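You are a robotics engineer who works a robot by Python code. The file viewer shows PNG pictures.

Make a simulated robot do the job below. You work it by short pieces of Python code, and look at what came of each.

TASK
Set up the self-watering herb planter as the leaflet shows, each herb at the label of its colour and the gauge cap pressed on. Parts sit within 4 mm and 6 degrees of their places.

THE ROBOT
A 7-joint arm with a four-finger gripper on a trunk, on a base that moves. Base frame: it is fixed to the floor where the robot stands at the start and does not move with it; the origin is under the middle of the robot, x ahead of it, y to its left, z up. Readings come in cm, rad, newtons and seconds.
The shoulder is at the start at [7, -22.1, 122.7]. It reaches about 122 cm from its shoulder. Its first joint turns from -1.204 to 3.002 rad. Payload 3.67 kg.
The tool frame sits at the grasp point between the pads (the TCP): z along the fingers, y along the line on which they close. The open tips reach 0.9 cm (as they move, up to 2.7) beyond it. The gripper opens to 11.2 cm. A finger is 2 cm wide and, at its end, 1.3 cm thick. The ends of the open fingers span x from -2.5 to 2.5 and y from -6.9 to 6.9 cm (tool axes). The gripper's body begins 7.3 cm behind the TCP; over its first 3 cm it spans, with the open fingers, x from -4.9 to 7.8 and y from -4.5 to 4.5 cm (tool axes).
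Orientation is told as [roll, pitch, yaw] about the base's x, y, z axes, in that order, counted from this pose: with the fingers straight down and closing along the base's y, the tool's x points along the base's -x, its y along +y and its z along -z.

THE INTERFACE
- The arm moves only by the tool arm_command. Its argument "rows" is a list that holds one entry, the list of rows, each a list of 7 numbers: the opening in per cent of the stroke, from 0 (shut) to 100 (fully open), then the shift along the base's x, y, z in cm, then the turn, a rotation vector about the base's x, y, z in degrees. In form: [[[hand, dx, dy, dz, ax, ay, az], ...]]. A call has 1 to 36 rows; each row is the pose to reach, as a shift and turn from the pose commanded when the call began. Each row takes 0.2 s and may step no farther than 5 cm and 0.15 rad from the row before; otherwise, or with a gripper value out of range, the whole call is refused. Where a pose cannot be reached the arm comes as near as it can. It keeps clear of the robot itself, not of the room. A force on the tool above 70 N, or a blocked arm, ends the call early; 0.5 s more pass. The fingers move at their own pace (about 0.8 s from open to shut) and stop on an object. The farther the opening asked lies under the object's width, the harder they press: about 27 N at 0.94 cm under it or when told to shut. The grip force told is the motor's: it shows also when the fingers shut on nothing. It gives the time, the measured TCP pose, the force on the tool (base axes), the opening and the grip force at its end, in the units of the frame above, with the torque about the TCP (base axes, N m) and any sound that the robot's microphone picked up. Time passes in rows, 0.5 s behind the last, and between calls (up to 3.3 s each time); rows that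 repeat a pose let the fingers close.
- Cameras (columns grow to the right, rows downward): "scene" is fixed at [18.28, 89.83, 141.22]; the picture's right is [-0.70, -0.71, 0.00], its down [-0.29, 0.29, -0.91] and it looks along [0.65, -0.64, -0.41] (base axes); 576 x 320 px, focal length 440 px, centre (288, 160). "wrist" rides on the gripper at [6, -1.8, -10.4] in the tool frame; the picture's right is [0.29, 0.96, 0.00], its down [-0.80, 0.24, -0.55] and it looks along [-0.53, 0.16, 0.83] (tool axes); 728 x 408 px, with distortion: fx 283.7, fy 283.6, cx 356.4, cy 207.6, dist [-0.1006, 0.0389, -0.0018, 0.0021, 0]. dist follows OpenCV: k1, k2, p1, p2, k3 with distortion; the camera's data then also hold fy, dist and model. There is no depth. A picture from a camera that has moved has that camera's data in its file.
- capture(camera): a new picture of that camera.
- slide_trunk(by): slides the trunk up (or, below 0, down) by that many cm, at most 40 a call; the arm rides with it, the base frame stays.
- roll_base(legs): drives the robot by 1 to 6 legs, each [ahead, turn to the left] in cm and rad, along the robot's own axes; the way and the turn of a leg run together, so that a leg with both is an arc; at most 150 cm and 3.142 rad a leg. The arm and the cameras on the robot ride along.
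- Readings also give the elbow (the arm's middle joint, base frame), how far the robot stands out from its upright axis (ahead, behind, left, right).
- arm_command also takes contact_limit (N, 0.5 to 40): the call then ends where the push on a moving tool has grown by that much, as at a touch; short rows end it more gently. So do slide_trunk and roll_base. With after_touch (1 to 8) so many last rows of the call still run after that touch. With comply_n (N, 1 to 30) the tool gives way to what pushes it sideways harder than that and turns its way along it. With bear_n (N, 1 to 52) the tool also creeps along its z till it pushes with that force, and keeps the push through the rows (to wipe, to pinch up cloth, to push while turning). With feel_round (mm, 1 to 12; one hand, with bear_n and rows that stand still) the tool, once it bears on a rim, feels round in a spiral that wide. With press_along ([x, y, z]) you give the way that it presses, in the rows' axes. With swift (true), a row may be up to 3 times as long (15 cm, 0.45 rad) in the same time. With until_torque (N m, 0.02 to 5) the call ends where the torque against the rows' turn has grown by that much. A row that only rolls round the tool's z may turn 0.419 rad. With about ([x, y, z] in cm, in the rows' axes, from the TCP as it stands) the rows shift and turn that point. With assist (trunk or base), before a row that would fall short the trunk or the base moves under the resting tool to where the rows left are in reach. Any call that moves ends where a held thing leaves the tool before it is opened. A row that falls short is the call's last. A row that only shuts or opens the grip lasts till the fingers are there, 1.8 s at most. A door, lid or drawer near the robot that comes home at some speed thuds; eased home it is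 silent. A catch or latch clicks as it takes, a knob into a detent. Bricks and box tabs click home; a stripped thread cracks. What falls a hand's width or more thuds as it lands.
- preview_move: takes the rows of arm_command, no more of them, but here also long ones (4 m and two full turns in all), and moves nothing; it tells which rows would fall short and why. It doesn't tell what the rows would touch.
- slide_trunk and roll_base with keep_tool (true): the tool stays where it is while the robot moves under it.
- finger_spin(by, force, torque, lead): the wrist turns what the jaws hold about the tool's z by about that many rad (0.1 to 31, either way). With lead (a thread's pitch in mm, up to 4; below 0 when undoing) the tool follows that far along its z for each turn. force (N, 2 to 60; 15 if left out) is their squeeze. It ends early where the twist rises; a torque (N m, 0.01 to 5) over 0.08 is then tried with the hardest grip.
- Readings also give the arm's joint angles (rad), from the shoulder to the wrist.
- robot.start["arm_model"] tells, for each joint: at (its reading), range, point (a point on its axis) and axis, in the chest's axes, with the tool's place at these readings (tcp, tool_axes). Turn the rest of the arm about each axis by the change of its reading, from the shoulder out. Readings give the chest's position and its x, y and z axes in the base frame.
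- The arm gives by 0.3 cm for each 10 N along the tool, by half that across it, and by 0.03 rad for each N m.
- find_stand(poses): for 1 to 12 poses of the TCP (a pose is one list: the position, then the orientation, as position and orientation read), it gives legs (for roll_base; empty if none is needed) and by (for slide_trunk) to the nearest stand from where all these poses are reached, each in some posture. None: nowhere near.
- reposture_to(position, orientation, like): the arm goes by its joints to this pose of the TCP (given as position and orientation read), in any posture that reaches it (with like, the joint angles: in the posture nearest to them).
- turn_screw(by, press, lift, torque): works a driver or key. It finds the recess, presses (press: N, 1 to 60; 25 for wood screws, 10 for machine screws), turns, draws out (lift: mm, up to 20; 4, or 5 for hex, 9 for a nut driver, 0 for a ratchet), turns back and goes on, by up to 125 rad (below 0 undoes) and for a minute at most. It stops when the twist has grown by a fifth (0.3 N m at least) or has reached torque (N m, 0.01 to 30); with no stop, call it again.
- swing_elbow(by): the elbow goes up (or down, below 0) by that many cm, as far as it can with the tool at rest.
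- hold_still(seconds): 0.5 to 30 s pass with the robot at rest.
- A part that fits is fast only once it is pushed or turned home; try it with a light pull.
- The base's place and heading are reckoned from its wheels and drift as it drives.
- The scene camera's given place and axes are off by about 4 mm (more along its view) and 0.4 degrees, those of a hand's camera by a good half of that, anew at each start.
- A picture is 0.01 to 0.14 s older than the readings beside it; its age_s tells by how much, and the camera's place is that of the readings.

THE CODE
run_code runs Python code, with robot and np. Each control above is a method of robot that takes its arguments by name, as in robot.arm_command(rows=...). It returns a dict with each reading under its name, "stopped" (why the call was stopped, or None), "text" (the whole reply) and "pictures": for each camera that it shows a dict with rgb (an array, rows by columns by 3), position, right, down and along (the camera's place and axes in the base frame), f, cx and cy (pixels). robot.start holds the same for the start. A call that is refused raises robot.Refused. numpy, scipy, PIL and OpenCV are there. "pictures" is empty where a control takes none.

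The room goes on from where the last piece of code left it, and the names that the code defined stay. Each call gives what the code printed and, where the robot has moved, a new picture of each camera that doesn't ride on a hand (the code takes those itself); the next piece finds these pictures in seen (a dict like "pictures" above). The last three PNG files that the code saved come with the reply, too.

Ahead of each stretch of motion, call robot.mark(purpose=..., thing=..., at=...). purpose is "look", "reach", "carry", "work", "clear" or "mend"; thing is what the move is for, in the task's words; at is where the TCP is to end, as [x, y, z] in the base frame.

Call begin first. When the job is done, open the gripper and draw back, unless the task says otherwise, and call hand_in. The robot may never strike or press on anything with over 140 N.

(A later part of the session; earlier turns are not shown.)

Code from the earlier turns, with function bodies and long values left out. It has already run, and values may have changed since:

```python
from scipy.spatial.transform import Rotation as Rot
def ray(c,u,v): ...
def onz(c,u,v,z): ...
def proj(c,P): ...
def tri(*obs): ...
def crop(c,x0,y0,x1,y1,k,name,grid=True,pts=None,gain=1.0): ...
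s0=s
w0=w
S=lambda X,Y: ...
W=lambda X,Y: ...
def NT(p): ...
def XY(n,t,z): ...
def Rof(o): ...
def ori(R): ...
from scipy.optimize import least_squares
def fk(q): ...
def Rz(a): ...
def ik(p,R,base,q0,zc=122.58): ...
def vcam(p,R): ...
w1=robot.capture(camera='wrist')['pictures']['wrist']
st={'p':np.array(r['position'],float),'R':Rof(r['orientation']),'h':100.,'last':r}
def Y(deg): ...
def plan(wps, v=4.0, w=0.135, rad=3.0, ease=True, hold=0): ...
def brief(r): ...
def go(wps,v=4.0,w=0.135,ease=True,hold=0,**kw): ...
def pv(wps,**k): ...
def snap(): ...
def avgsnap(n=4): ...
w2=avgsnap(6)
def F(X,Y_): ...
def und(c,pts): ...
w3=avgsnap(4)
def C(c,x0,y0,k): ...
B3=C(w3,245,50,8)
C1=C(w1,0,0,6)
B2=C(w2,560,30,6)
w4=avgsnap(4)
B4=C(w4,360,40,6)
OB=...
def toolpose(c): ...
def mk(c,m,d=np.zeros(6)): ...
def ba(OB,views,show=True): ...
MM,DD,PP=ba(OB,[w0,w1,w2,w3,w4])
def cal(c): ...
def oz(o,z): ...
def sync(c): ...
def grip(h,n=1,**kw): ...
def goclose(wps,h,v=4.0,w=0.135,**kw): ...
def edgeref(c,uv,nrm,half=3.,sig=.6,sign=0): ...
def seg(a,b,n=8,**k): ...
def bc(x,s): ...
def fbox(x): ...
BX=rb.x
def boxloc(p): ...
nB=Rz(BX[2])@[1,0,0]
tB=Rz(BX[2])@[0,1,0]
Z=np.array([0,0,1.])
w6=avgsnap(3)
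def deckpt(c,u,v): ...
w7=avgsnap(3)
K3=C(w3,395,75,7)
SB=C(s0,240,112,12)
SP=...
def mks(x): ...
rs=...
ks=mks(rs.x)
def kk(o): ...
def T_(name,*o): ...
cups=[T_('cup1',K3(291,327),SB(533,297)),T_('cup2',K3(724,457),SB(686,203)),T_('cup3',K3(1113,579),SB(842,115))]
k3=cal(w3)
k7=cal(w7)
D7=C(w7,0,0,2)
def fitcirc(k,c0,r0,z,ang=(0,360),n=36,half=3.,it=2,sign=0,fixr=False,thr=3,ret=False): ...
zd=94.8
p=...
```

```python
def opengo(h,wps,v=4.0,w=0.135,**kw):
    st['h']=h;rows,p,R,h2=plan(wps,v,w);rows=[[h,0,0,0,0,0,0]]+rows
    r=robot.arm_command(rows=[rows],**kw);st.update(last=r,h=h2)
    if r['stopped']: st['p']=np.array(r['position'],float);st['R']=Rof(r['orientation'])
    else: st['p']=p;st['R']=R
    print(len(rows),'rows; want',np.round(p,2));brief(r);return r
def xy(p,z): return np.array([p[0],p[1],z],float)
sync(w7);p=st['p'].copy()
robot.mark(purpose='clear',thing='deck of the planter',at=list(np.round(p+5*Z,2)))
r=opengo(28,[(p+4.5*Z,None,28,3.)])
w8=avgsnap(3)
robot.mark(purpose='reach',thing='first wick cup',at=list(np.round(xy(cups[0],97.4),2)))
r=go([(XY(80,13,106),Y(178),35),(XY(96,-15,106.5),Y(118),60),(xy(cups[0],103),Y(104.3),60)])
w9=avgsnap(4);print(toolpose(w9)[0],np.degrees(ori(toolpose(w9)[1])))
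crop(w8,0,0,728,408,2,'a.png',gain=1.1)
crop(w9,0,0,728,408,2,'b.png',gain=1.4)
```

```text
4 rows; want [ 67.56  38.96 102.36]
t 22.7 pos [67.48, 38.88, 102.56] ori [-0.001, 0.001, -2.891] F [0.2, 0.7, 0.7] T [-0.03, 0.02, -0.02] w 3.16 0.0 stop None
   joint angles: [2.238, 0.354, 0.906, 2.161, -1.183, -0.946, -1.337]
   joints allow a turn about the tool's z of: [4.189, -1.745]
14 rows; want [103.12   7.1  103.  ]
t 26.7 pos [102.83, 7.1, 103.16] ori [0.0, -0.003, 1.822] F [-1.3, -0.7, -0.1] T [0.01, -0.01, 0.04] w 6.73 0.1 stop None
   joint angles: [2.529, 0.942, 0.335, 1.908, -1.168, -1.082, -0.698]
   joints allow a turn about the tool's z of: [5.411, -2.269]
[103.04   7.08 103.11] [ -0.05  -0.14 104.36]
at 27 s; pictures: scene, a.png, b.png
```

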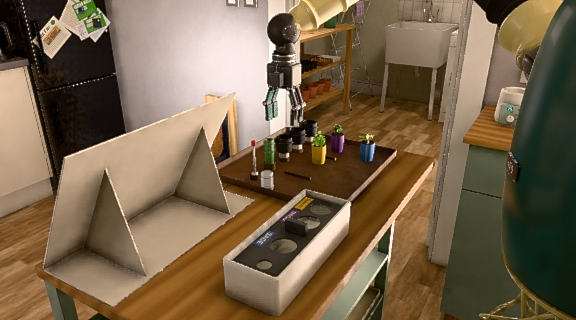

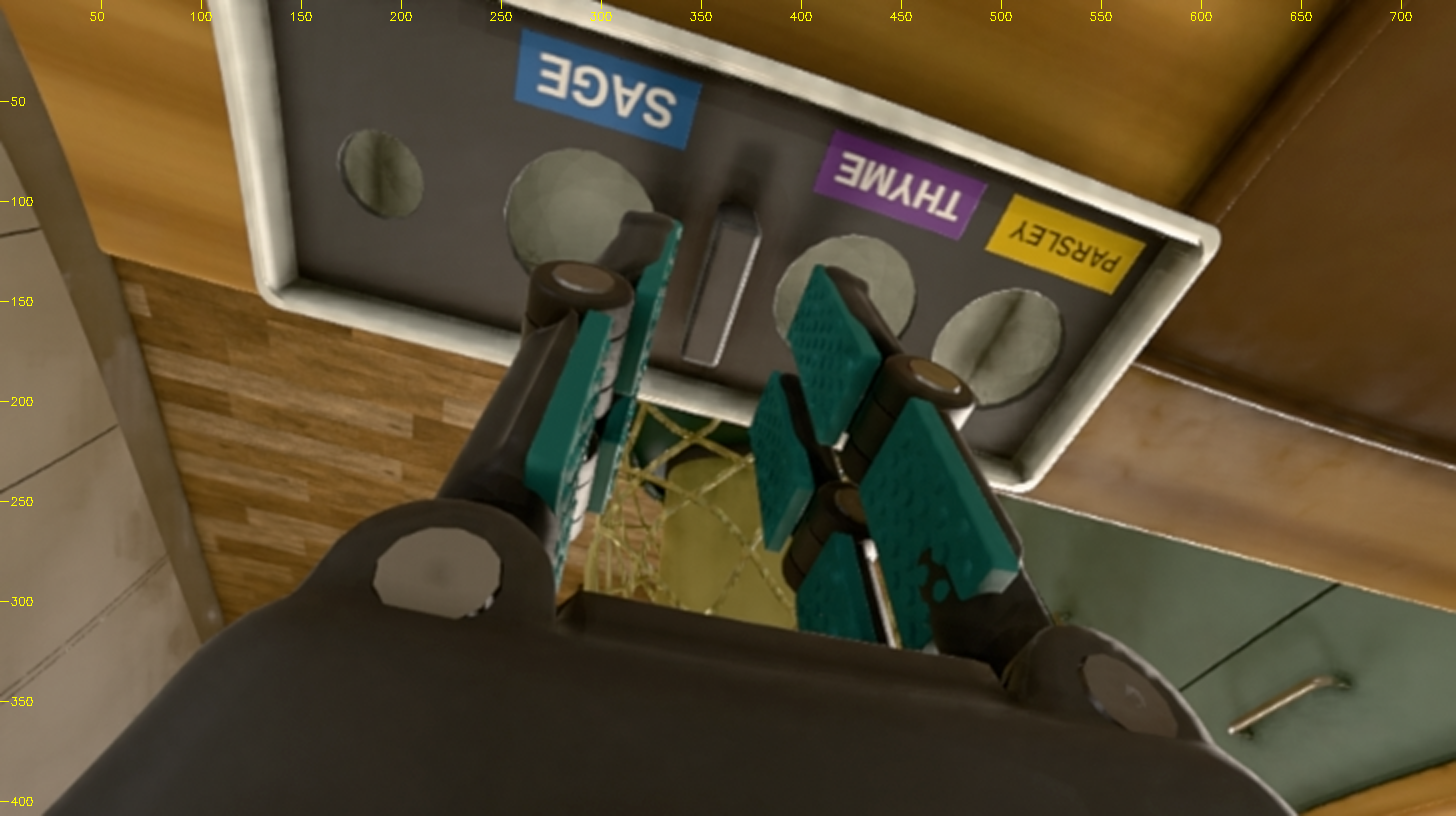

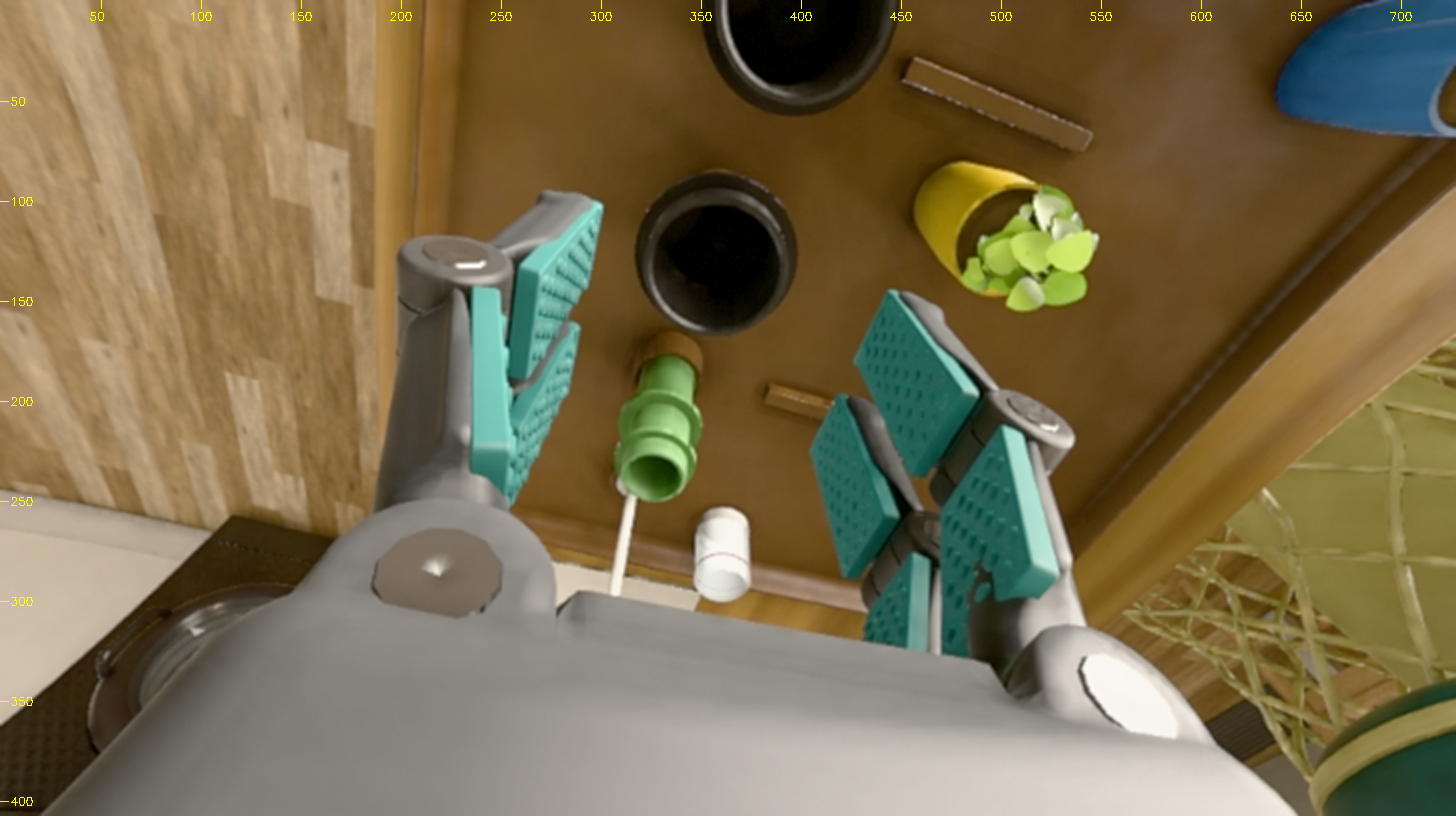

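```python
k9=cal(w9);k8=cal(w8)
crop(w9,300,70,420,190,9,'a.png',gain=2.0)
crop(w9,290,155,390,310,7,'b.png',gain=1.1)
def corner_ref(c,u,v):
    return u,v
D8=C(w8,0,0,2)
crop(w8,160,0,360,140,6,'c.png',gain=1.3)
```

```text
at 27 s; pictures: a.png, b.png, c.png
```

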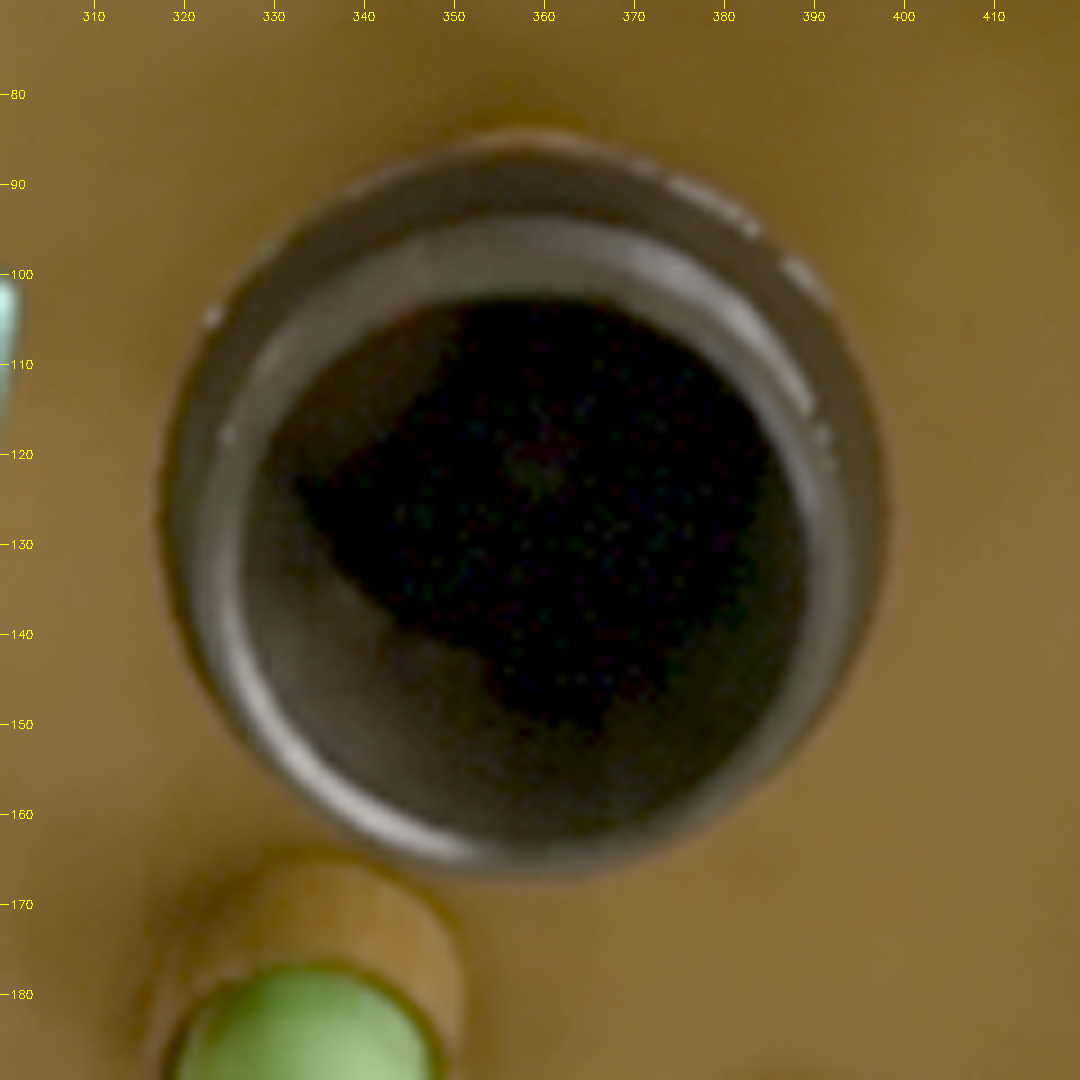

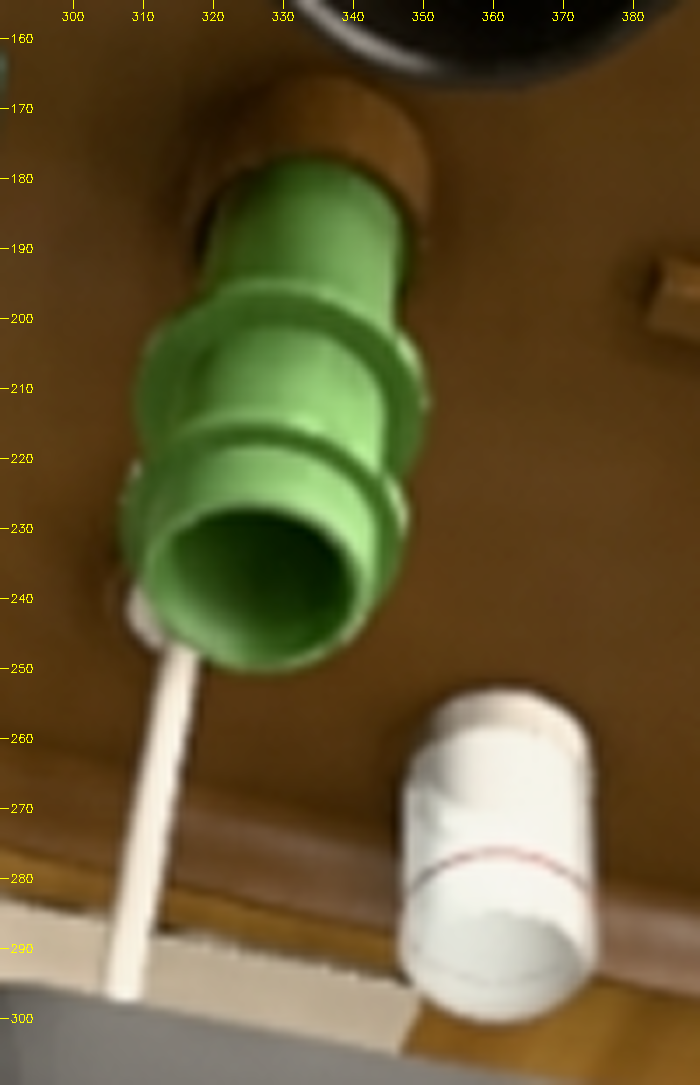

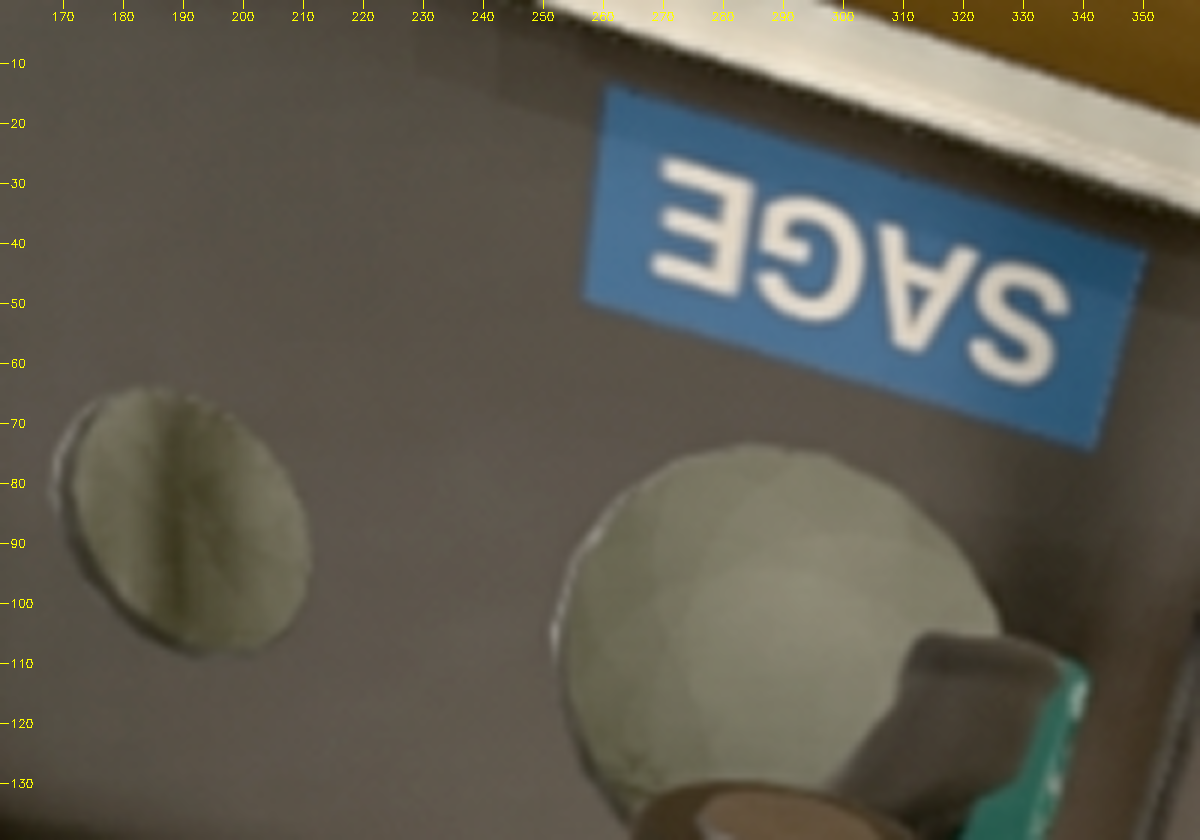

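```python
K9=C(w9,300,70,9);U9=C(w9,290,155,7);G8=C(w8,160,0,6);D9=C(w9,0,0,2)
OB['tube']=[B3(986,447),C1(93,405),B2(878,457),U9(263,568)]
OB['cup1']=[K3(291,327),K9(527,570)]
OB['cap']=[B3(197,603),C1(925,455),U9(498,966)]
OB['rib1']=[B3(878,630),C1(535,150),U9(655,280)]
OB['rib2']=[K3(460,580),D9(908,67)]
OB['rib2b']=[B4(1170,112),D9(1089,141)]
OB['Tsg1']=[G8(607,84),D7(459,23)];OB['Tsg3']=[G8(1095,452),D7(678,180)];OB['Tpa2']=[D8(1146,243),D7(1256,297)];OB['Tpa4']=[D8(985,248),D7(1056,304)]
MM,DD,PP=ba(OB,[w0,w1,w2,w3,w4,w7,w8,w9],show=False)
for k in ('tube','cup1','cap','ft','fb','rib1','rib2','rib2b','Tsg1','Tsg3','Tpa2','Tpa4','sg1','pa2'): print(k,PP[k],NT(PP[k]))
print(np.linalg.norm(PP['sg1']-PP['pa2']),np.linalg.norm(PP['Tsg1']-PP['Tpa2']))
k9=cal(w9);k8=cal(w8);k3=cal(w3);k7=cal(w7)
c1=PP['cup1']
def ring(k,pts,ax):
    # radius and height of a ring on a known upright axis through picture points
    f=least_squares(lambda x:[np.linalg.norm(onz(k,*p[1:],x[1])[:2]-ax[:2])-x[0] for p in pts],[2.3,ax[2]-1]);return f.x,f.fun
print('inner',ring(k9,[K9(243,570),K9(810,560),K9(527,296),K9(535,843)],c1))
print('collar out',ring(k9,[K9(157,510),K9(890,505),K9(520,150),K9(240,270),K9(790,260)],c1))
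print('wall foot',ring(k9,[K9(200,550),K9(850,540),K9(530,215),K9(290,320),K9(760,315)],c1))
print('rim out',[np.linalg.norm(onz(k9,*K9(*p)[1:],c1[2])-c1) for p in[(535,880),(300,790),(770,775)]])
```

```text
rms 0.5899219587593574 m [-0.07 -0.06  0.23] [ 0.18 -0.08  0.23] sd [0.05 0.03 0.12] [0.07 0.11 0.08] g [2.48 0.51 5.56 2.22 0.85 2.57]
[[-0.02 -0.26 -0.   -0.02  0.02 -0.53]
 [ 0.01 -0.02  0.   -0.01 -0.02 -0.03]
 [ 0.03  0.   -0.01 -0.01 -0.03  0.11]
 [ 0.03  0.01  0.05  0.01 -0.01 -0.05]
 [-0.02 -0.1  -0.04 -0.02  0.01 -0.04]
 [-0.03 -0.   -0.   -0.    0.   -0.01]
 [ 0.03  0.    0.    0.   -0.01  0.01]
 [-0.05  0.1  -0.    0.05  0.01  0.02]]
tube [101.4   14.38  97.27] [101.7 -12.1  97.3]
cup1 [103.13   7.08  95.64] [101.5 -19.6  95.6]
cap [93.24 22.87 92.99] [96.  -1.8 93. ]
ft [99.76 21.23 99.21] [101.9  -5.1  99.2]
fb [99.8  21.23 90.03] [101.9  -5.1  90. ]
rib1 [96.49 13.18 89.05] [ 96.6 -12.   89. ]
rib2 [99.96 -1.26 89.46] [ 96.3 -26.9  89.5]
rib2b [92.11 -3.18 89.27] [ 88.2 -26.7  89.3]
Tsg1 [70.63 47.   94.59] [80.3 27.3 94.6]
Tsg3 [69.86 41.56 92.93] [78.2 22.2 92.9]
Tpa2 [75.67 27.15 94.38] [80.1  6.8 94.4]
Tpa4 [72.63 31.77 94.48] [78.4 12.1 94.5]
sg1 [85.84 15.08 88.88] [86.8 -7.5 88.9]
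pa2 [88.89 -4.82 88.88] [ 84.7 -27.5  88.9]
20.13434027738274 20.473338142542744
inner (array([ 2.02, 95.6 ]), array([-0.,  0., -0., -0.]))
collar out (array([ 2.77, 94.4 ]), array([ 0.02, -0.03, -0.02,  0.06, -0.02]))
wall foot (array([ 2.39, 94.91]), array([ 0.01, -0.01,  0.02, -0.01, -0.01]))
rim out [np.float64(2.312984230302088), np.float64(2.299495031744635), np.float64(2.323102895818609)]
at 27 s; pictures: none, as the robot has not moved
```

```python
zd=94.68
def circ(c,r,n=60):
    A=np.linspace(0,2*np.pi,n,endpoint=False);return np.array(c)+r*np.c_[np.cos(A),np.sin(A),0*A]
def cpts(k,pts,z):
    Q=np.array([onz(k,*p[1:],z) for p in pts]);f=least_squares(lambda y:np.linalg.norm(Q[:,:2]-y[:2],axis=1)-y[2],np.r_[Q[:,:2].mean(0),2]);print(f.x,boxloc(np.r_[f.x[:2],z]),f.fun);return np.r_[f.x[:2],z]
hg=cpts(k8,[G8(*p) for p in[(52,480),(90,405),(150,386),(240,425),(300,500),(311,570),(280,635),(215,659),(140,635),(78,560)]],zd)
hs=cpts(k8,[G8(*p) for p in[(550,635),(585,535),(660,466),(750,442),(850,468),(940,535),(995,615),(575,750)]],zd)
H8=C(w8,375,105,7);crop(w8,375,105,545,215,7,'a.png',gain=1.3)
```

```text
[64.82 49.42  1.33] [-0.7  10.75 94.68] [ 0.03  0.01  0.01 -0.03  0.01  0.   -0.    0.01  0.01 -0.05]
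[66.38 43.35  2.41] [-0.69  4.49 94.68] [ 0.02 -0.01  0.01  0.02 -0.03 -0.03  0.04 -0.02]
at 27 s; pictures: a.png
```

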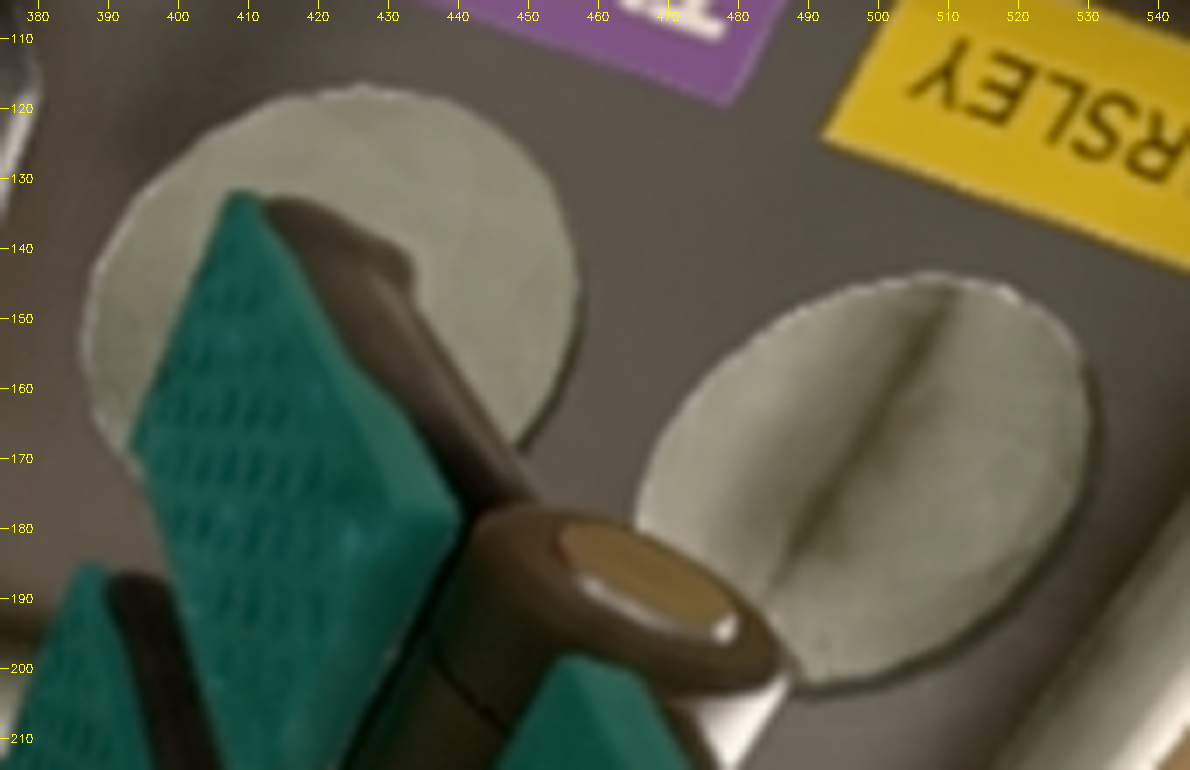

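```python
ht=cpts(k8,[H8(*p) for p in[(80,340),(110,235),(210,130),(365,84),(490,115),(560,195),(585,310),(565,395),(525,455),(105,440)]],zd)
hp=cpts(k8,[H8(*p) for p in[(636,515),(690,390),(800,305),(930,271),(1030,300),(1090,375),(1103,450),(1060,565),(940,665),(830,699)]],zd)
sync(w9)
cc=c1+np.array([0.04,-0.08,0])
robot.mark(purpose='reach',thing='first wick cup',at=list(np.round(xy(cc,97.4),2)))
r=go([(xy(cc,99.5),Y(104.3),56),(xy(cc,97.4),None,54,1.5)],v=2.5)
if not r['stopped'] and abs(r['ft_force'][2])<3: r=grip(32)
w10=avgsnap(3);print(toolpose(w10)[0],np.degrees(ori(toolpose(w10)[1])))
crop(w10,200,40,540,300,4,'a.png',gain=1.6)
```

```text
[68.61 34.55  2.44] [-0.7  -4.59 94.68] [ 0.02  0.   -0.01 -0.    0.03 -0.02 -0.01  0.01  0.   -0.02]
[70.07 28.71  2.44] [ -0.73 -10.61  94.68] [-0.04  0.01  0.01  0.04  0.   -0.04 -0.01  0.02 -0.    0.02]
5 rows; want [103.17   7.    97.4 ]
t 28.3 pos [103.13, 7.0, 97.55] ori [-0.003, 0.003, 1.821] F [0.1, -0.3, 0.0] T [0.0, 0.0, -0.01] w 6.04 0.1 stop None
   joint angles: [2.435, 0.932, 0.326, 1.904, -1.222, -0.997, -0.674]
   joints allow a turn about the tool's z of: [5.411, -2.269]
t 29.4 pos [103.08, 7.1, 97.61] ori [-0.001, 0.001, 1.823] F [-0.1, 0.7, 4.3] T [0.07, 0.04, 0.01] w 4.43 20.6 stop None
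   mean force: [-0.26, 0.14, 1.13]
   joint angles: [2.435, 0.934, 0.326, 1.904, -1.218, -0.998, -0.675]
   joints allow a turn about the tool's z of: [5.411, -2.269]
[103.22   7.18  97.48] [ -0.02   0.11 104.46]
at 29 s; pictures: scene, a.png
```

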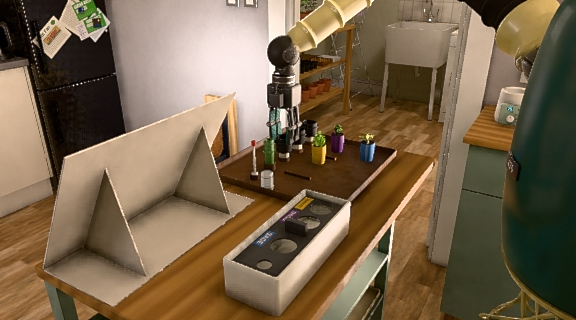

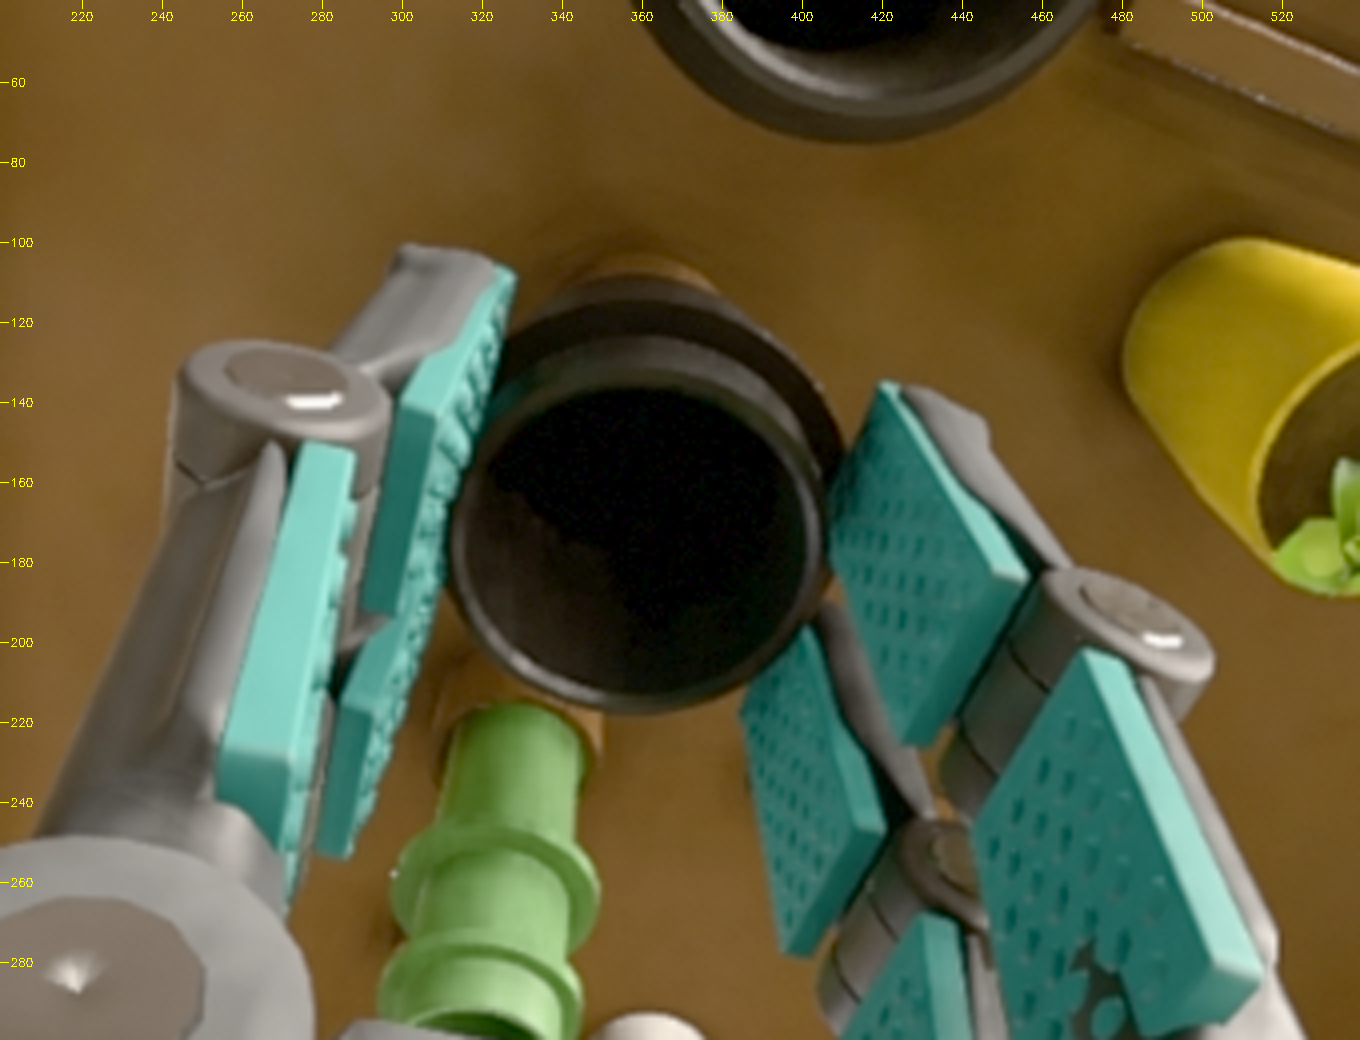

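```python
sync(w10);p=st['p'].copy()
robot.mark(purpose='carry',thing='first wick cup',at=list(np.round(xy(hs,97.8),2)))
r=go([(p+2.5*Z,None,None,1.6),(p+9*Z,None,None,3.),(XY(92,-8,108.5),None),(xy(hs-3*tB+1.5*nB,108),None),(xy(hs,104.8),None,None,2.5)])
w11=avgsnap(4);print(toolpose(w11)[0],np.degrees(ori(toolpose(w11)[1])))
crop(w11,0,0,728,408,2,'b.png',gain=1.3)
crop(w11,280,60,450,230,7,'a.png',gain=1.8)
```

```text
20 rows; want [ 66.38  43.35 104.8 ]
t 34.0 pos [66.28, 43.17, 104.77] ori [-0.003, 0.0, 1.824] F [-0.1, 0.2, -0.5] T [-0.01, -0.04, 0.0] w 4.43 20.9 stop None
   joint angles: [2.381, 0.175, 0.806, 2.08, -0.935, -0.817, 0.087]
   joints allow a turn about the tool's z of: [2.618, -3.316]
[ 66.35  43.18 104.74] [ -0.21   0.04 104.5 ]
at 34 s; pictures: scene, b.png, a.png
```

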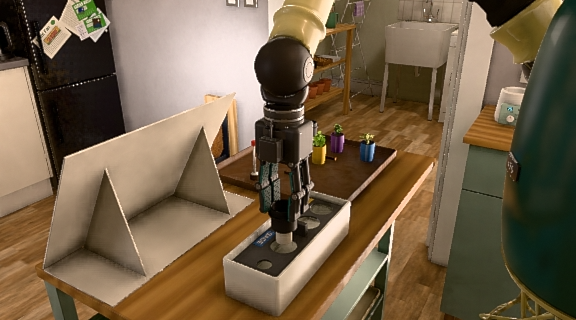

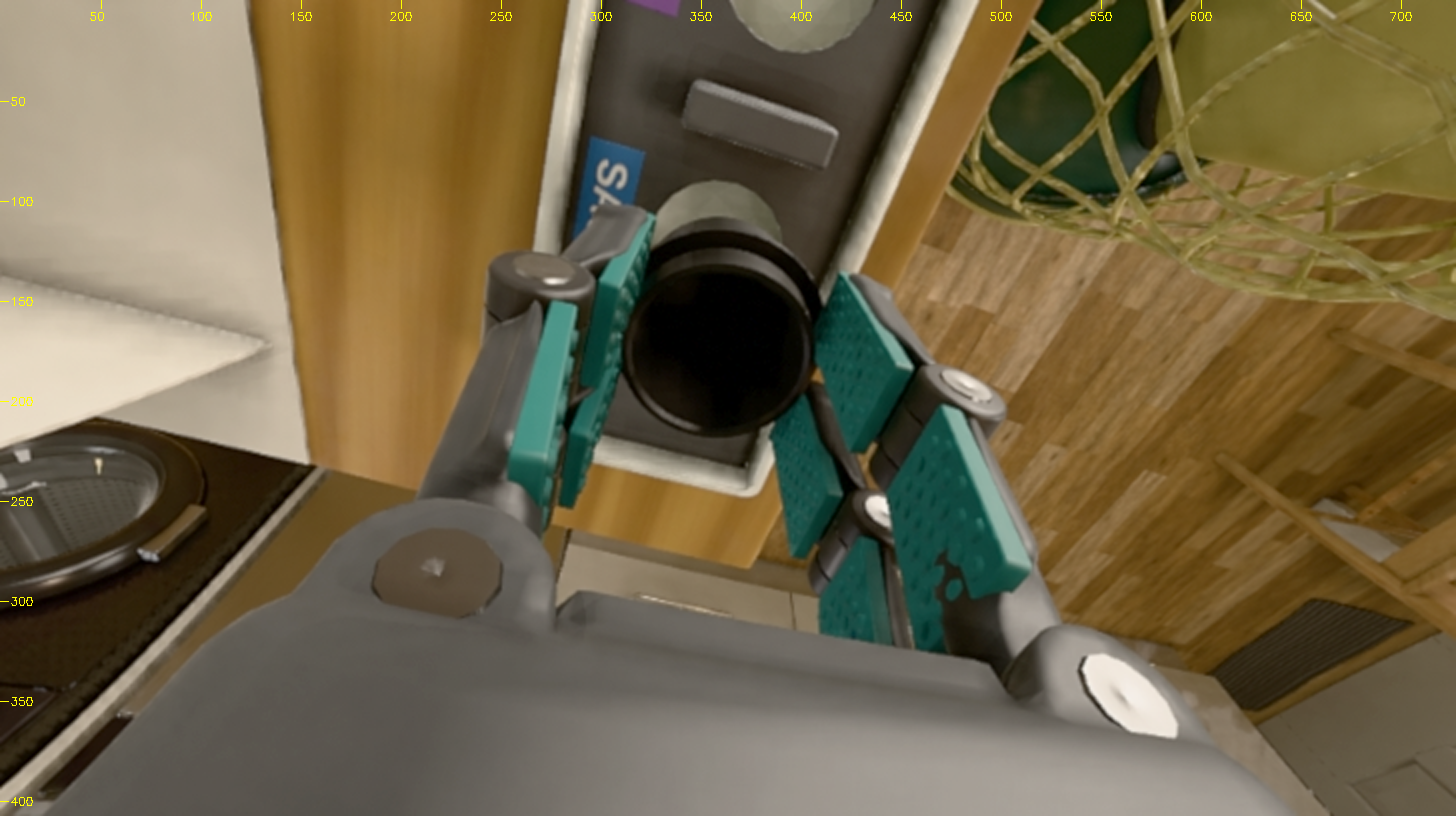

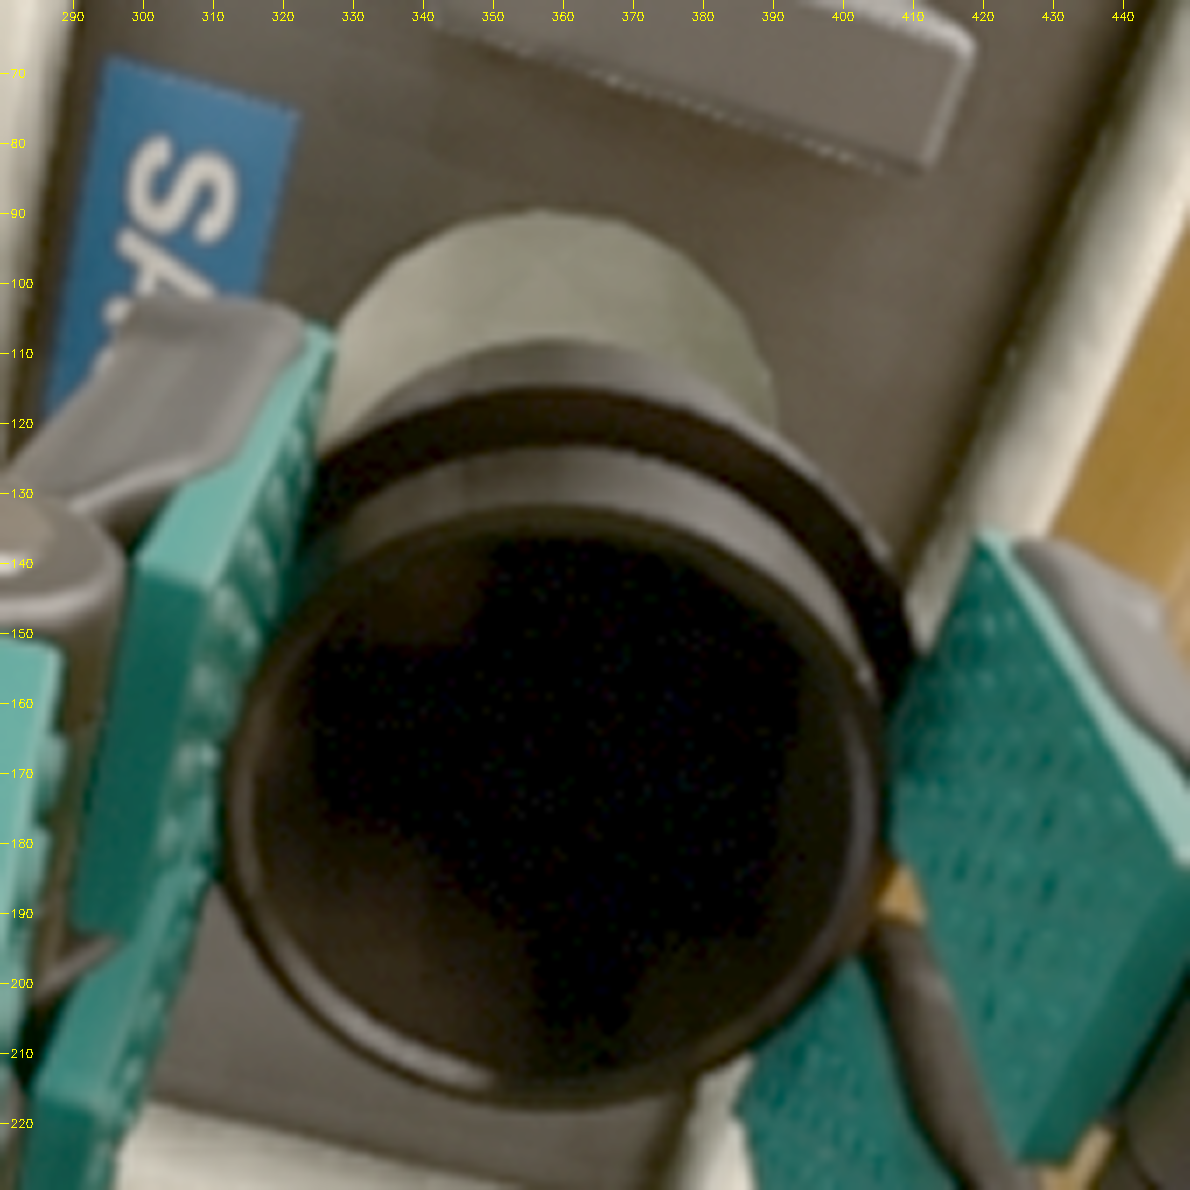

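```python
k11=cal(w11);Q=C(w11,280,60,7);p11,R11=toolpose(w11)
def cptsr(k,pts,r,z0):
    f=least_squares(lambda y:[np.linalg.norm(onz(k,*p[1:],y[2])[:2]-y[:2])-r for p in pts],np.r_[onz(k,*pts[0][1:],z0)[:2]*.5+.5*onz(k,*pts[len(pts)//2][1:],z0)[:2],z0]);print(f.x,f.fun);return f.x
top=[Q(*p) for p in[(222,810),(300,600),(550,503),(790,585),(884,810),(800,1010),(550,1111),(310,1020)]]
ct=cpts(k11,top,p11[2]-1.84);print('cup top - tcp',Rz(-BX[2])@(ct-p11))
ct2=cptsr(k11,top,2.3,p11[2]-1.84);print('cup top - tcp',Rz(-BX[2])@(ct2-p11))
hole=[Q(*p) for p in[(335,330),(390,257),(470,218),(545,208),(630,220),(710,280),(765,360),(777,420)]]
h_=cpts(k11,hole,zd)
f=least_squares(lambda y:[np.linalg.norm(onz(k11,*p[1:],zd)[:2]-y[:2])-2.43 for p in hole],hs[:2]);print(f.x,hs,p11)
print(tri((k11,*Q(107,55)[1:]),(k8,*G8(1148,252)[1:])),tri((k11,*Q(302,112)[1:]),(k8,*G8(1095,452)[1:])))
for z in (3.8,4.2,4.6): print('bottom edge',z,[np.linalg.norm(onz(k11,*Q(*p)[1:],ct[2]-z)[:2]-ct[:2]) for p in[(545,338),(440,372),(660,370)]])
k10=cal(w10);Q10=C(w10,200,40,4)
for z in (3.8,4.2,4.6): print('bottom edge in socket',z,np.linalg.norm(onz(k10,*Q10(635,277)[1:],95.64-z)[:2]-c1[:2]))
```

```text
[66.33 43.32  2.3 ] [ -0.75   4.47 102.9 ] [-0.06  0.02  0.01  0.03 -0.04 -0.01  0.03  0.02]
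cup top - tcp [ 0.01  0.14 -1.84]
[ 66.33  43.32 102.9 ] [-0.06  0.02  0.01  0.03 -0.04 -0.01  0.03  0.02]
cup top - tcp [ 0.01  0.14 -1.84]
[66.48 43.29  2.43] [-0.61  4.41 94.68] [-0.02  0.03 -0.01 -0.02  0.03 -0.03  0.01  0.  ]
[66.48 43.29] [66.38 43.35 94.68] [ 66.35  43.18 104.74]
(array([71.91, 42.04, 95.07]), [0.02, 0.02]) (array([70.13, 41.6 , 94.87]), [0.01, 0.01])
bottom edge 3.8 [np.float64(2.369457827483472), np.float64(2.285187509803175), np.float64(2.281506415795755)]
bottom edge 4.2 [np.float64(2.2693890649922457), np.float64(2.1964389075843314), np.float64(2.191358180756485)]
bottom edge 4.6 [np.float64(2.169328488168849), np.float64(2.109605821961592), np.float64(2.1029529885820066)]
bottom edge in socket 3.8 2.1486203958397114
bottom edge in socket 4.2 2.0474426666331755
bottom edge in socket 4.6 1.9462921659786592
at 34 s; pictures: none, as the robot has not moved
```

```python
sync(w11);tg=np.array([66.48,43.2,0])
def lower(tg,z1,z2,R=None,lim=3.,slow=.2):
    p=st['p'];return go([(xy(tg,max(z1+.1,p[2]-1.2)),R,None,.5),(xy(tg,z1),None,None,.5),(xy(tg,z2),None,None,slow)],contact_limit=lim)
r=lower(tg,98.4,97.3,Y(104.3))
w12=avgsnap(3);print(toolpose(w12)[0],np.degrees(ori(toolpose(w12)[1])))
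crop(w12,200,0,540,300,4,'a.png',gain=1.6)
```

```text
20 rows; want [66.48 43.2  97.3 ]
t 38.0 pos [66.36, 43.16, 98.18] ori [0.0, 0.002, 1.813] F [-0.1, -0.6, 0.7] T [0.0, 0.0, 0.0] w 4.43 21.6 stop stopped in row 17: the force on the tool changed by as much as was asked; the commanded pose now lies on the row's line, as far along as the tool got
   joint angles: [2.311, 0.106, 0.73, 2.08, -1.016, -0.702, 0.154]
   joints allow a turn about the tool's z of: [2.269, -3.316]
   stopped in row 17: the force on the tool changed by as much as was asked; the commanded pose now lies on the row's line, as far along as the tool got
[66.47 43.14 97.88] [ -0.21   0.07 103.98]
at 38 s; pictures: scene, a.png
```

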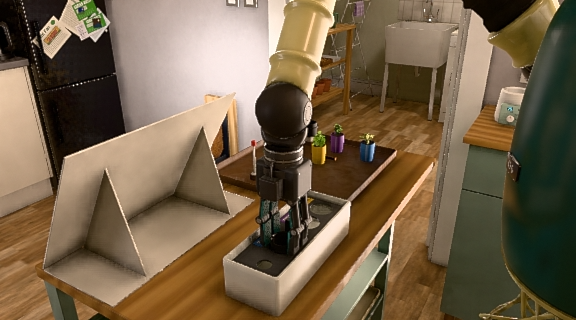

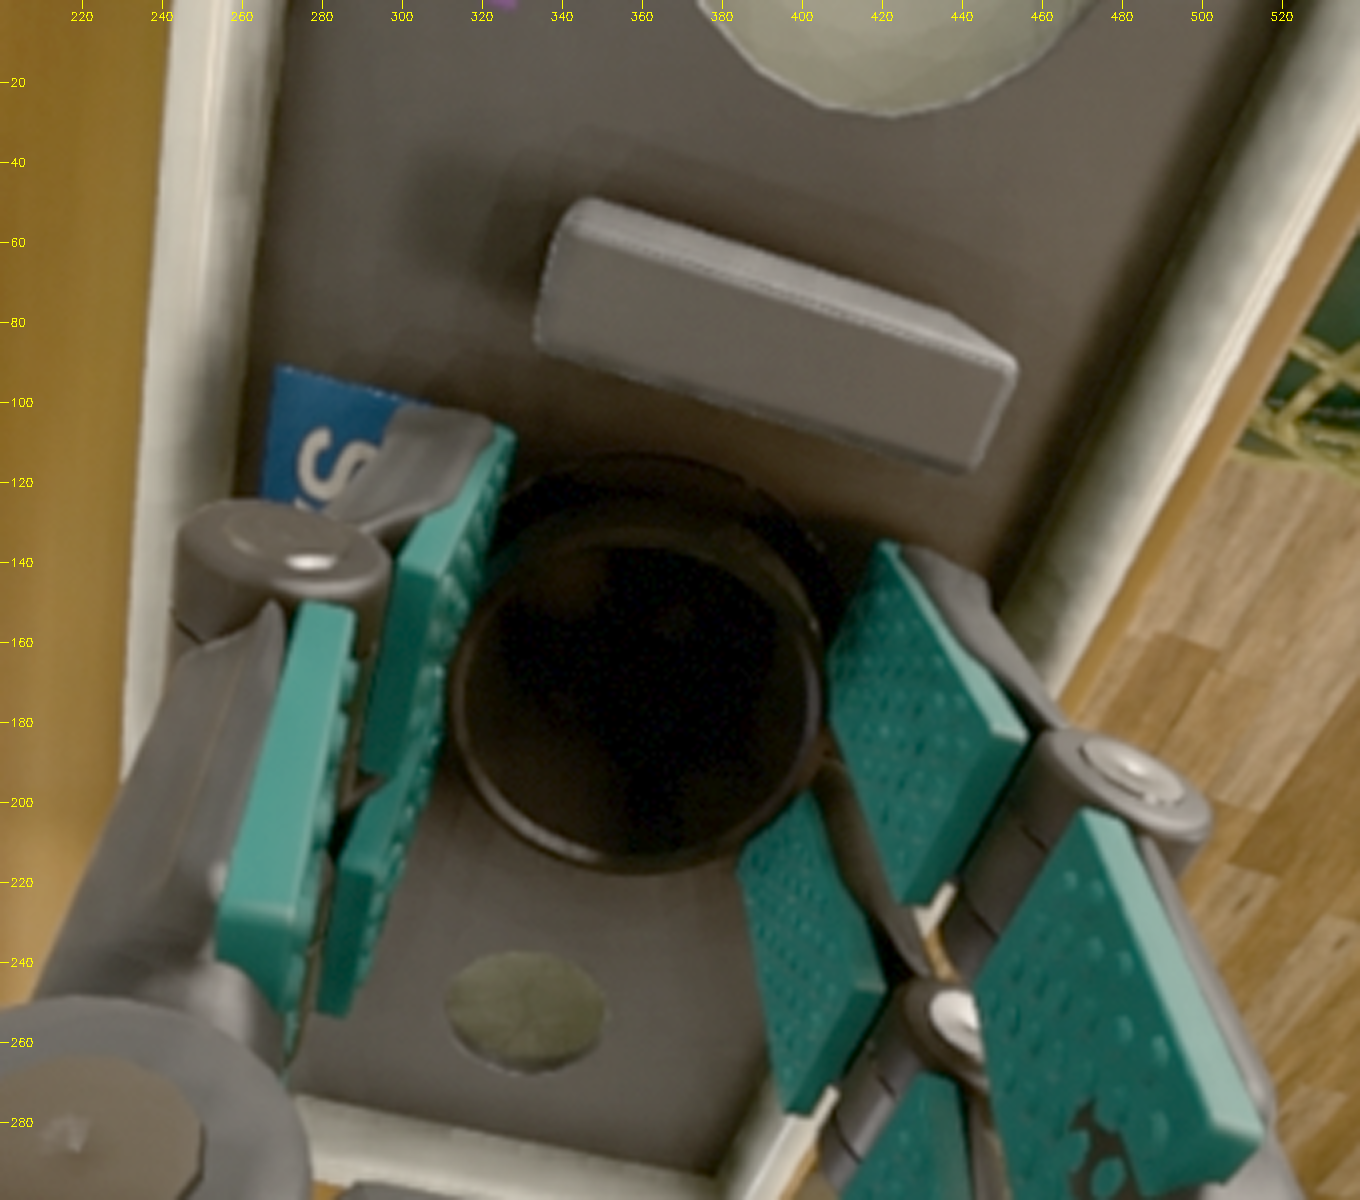

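```python
k3=mk(w3,MM,DD[3])
for p in [(291,327),(724,457),(1113,579)]: q=onz(k3,*K3(*p)[1:],95.64);print(q,NT(q))
c2=onz(k3,*K3(724,457)[1:],95.64);c3=onz(k3,*K3(1113,579)[1:],95.64)
a1=fitcirc(k3,c1,2.02,95.64,half=2,sign=1);a2=fitcirc(k3,c2,2.02,95.64,half=2,sign=1);a3=fitcirc(k3,c3,2.02,95.64,half=2,sign=1)
b1=fitcirc(k9,c1,2.02,95.64,half=2,sign=1)
b2=fitcirc(k9,c2,2.7,94.55,ang=(30,180),half=3,sign=1,fixr=True);b2=fitcirc(k10,c2,2.7,94.7,ang=(60,150),half=3,sign=1,fixr=True)
crop(w9,330,0,470,80,8,'a.png',gain=1.8,pts=np.r_[proj(k9,circ(a2,2.3)),proj(k9,circ(a2,2.02)),proj(k9,circ(xy(a2,94.7),2.7))])
```

```text
[103.12   7.08  95.64] [101.5 -19.6  95.6]
[104.85  -0.19  95.64] [101.3 -27.1  95.6]
[106.56  -7.49  95.64] [101.1 -34.6  95.6]
circle [103.06   7.11   2.03] z 95.64 n 36 mad 0.009
circle [104.77  -0.22   2.04] z 95.64 n 36 mad 0.014
circle [106.48  -7.55   2.05] z 95.64 n 36 mad 0.015
circle [103.15   7.06   2.05] z 95.64 n 36 mad 0.013
circle [104.84  -0.18   2.7 ] z 94.55 n 36 mad 0.01
circle [104.9   0.    2.7] z 94.7 n 36 mad 0.004
at 38 s; pictures: a.png
```

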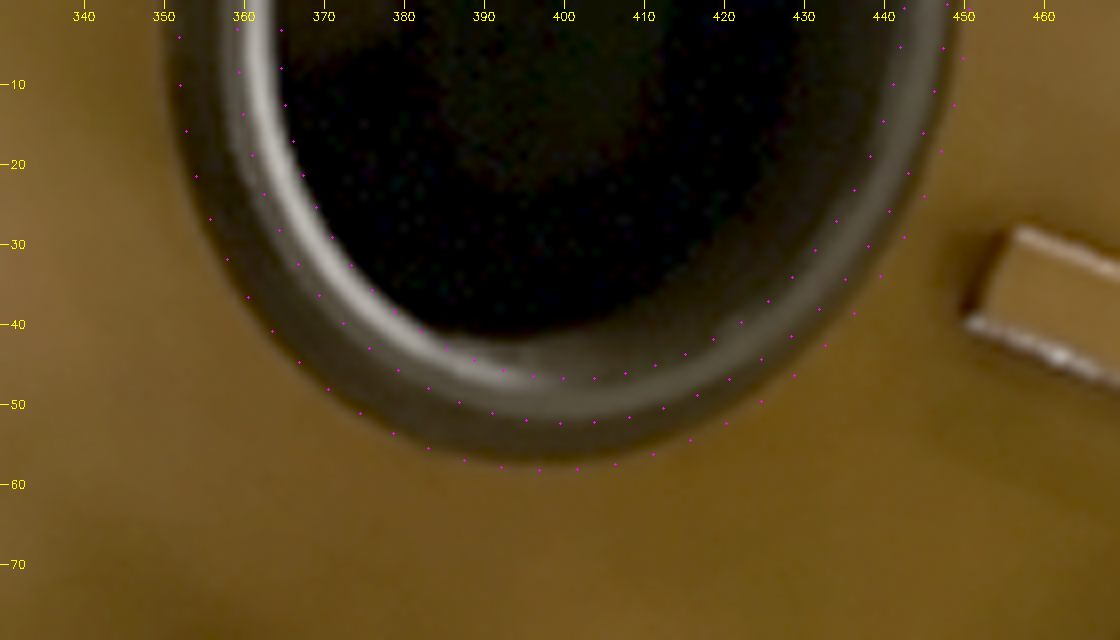

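```python
BIAS=np.array([-.1,-.08,.12])
def est(c): return .5*(toolpose(c)[0]+c['tp']-BIAS)
def rel(c,P):
    # a point measured in picture c, as a target in the frame of the commanded track
    return np.array(P)-toolpose(c)[0]+st['p']
c2=np.array([104.84,-0.18,95.64]);c3=np.array([106.56,-7.52,95.64]);YC=Y(104.3)
st['p']=np.array([66.47,43.2,97.97]);st['R']=YC;p=st['p'].copy()
robot.mark(purpose='clear',thing='first wick cup',at=list(np.round(p+4*Z,2)))
r=opengo(48,[(p+3.5*Z,None,48,2.5)])
robot.mark(purpose='reach',thing='second wick cup',at=list(np.round(xy(c2,97.45),2)))
r=go([(XY(80,16,105),None,52),(XY(98,-21,105),None,58),(xy(c2,101),None,58,3.)])
w13=avgsnap(4);print(toolpose(w13)[0],est(w13),np.degrees(ori(toolpose(w13)[1])))
k13=cal(w13);m2=fitcirc(k13,c2,2.04,95.64,sign=1);print(rel(w13,m2))
crop(w13,0,0,728,408,2,'a.png',gain=1.4,pts=proj(k13,circ(m2,2.04)))
```

```text
4 rows; want [ 66.47  43.2  101.47]
t 39.4 pos [66.38, 43.22, 101.55] ori [-0.002, 0.002, 1.813] F [-0.6, -0.3, 0.1] T [-0.01, 0.02, -0.01] w 5.35 0.1 stop None
   joint angles: [2.354, 0.136, 0.764, 2.082, -0.965, -0.754, 0.115]
   joints allow a turn about the tool's z of: [2.443, -3.316]
18 rows; want [104.84  -0.18 101.  ]
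t 43.5 pos [104.87, -0.22, 101.13] ori [-0.002, 0.0, 1.817] F [-1.1, 0.2, 0.2] T [-0.01, -0.01, -0.01] w 6.49 0.0 stop None
   joint angles: [2.62, 1.028, 0.194, 1.894, -1.206, -1.08, -0.799]
   joints allow a turn about the tool's z of: [5.585, -2.269]
[104.92  -0.23 101.13] [104.94  -0.18 101.07] [ -0.07  -0.   104.16]
circle [104.86  -0.13   2.07] z 95.64 n 36 mad 0.007
[104.78  -0.08  95.51]
at 43 s; pictures: scene, a.png
```

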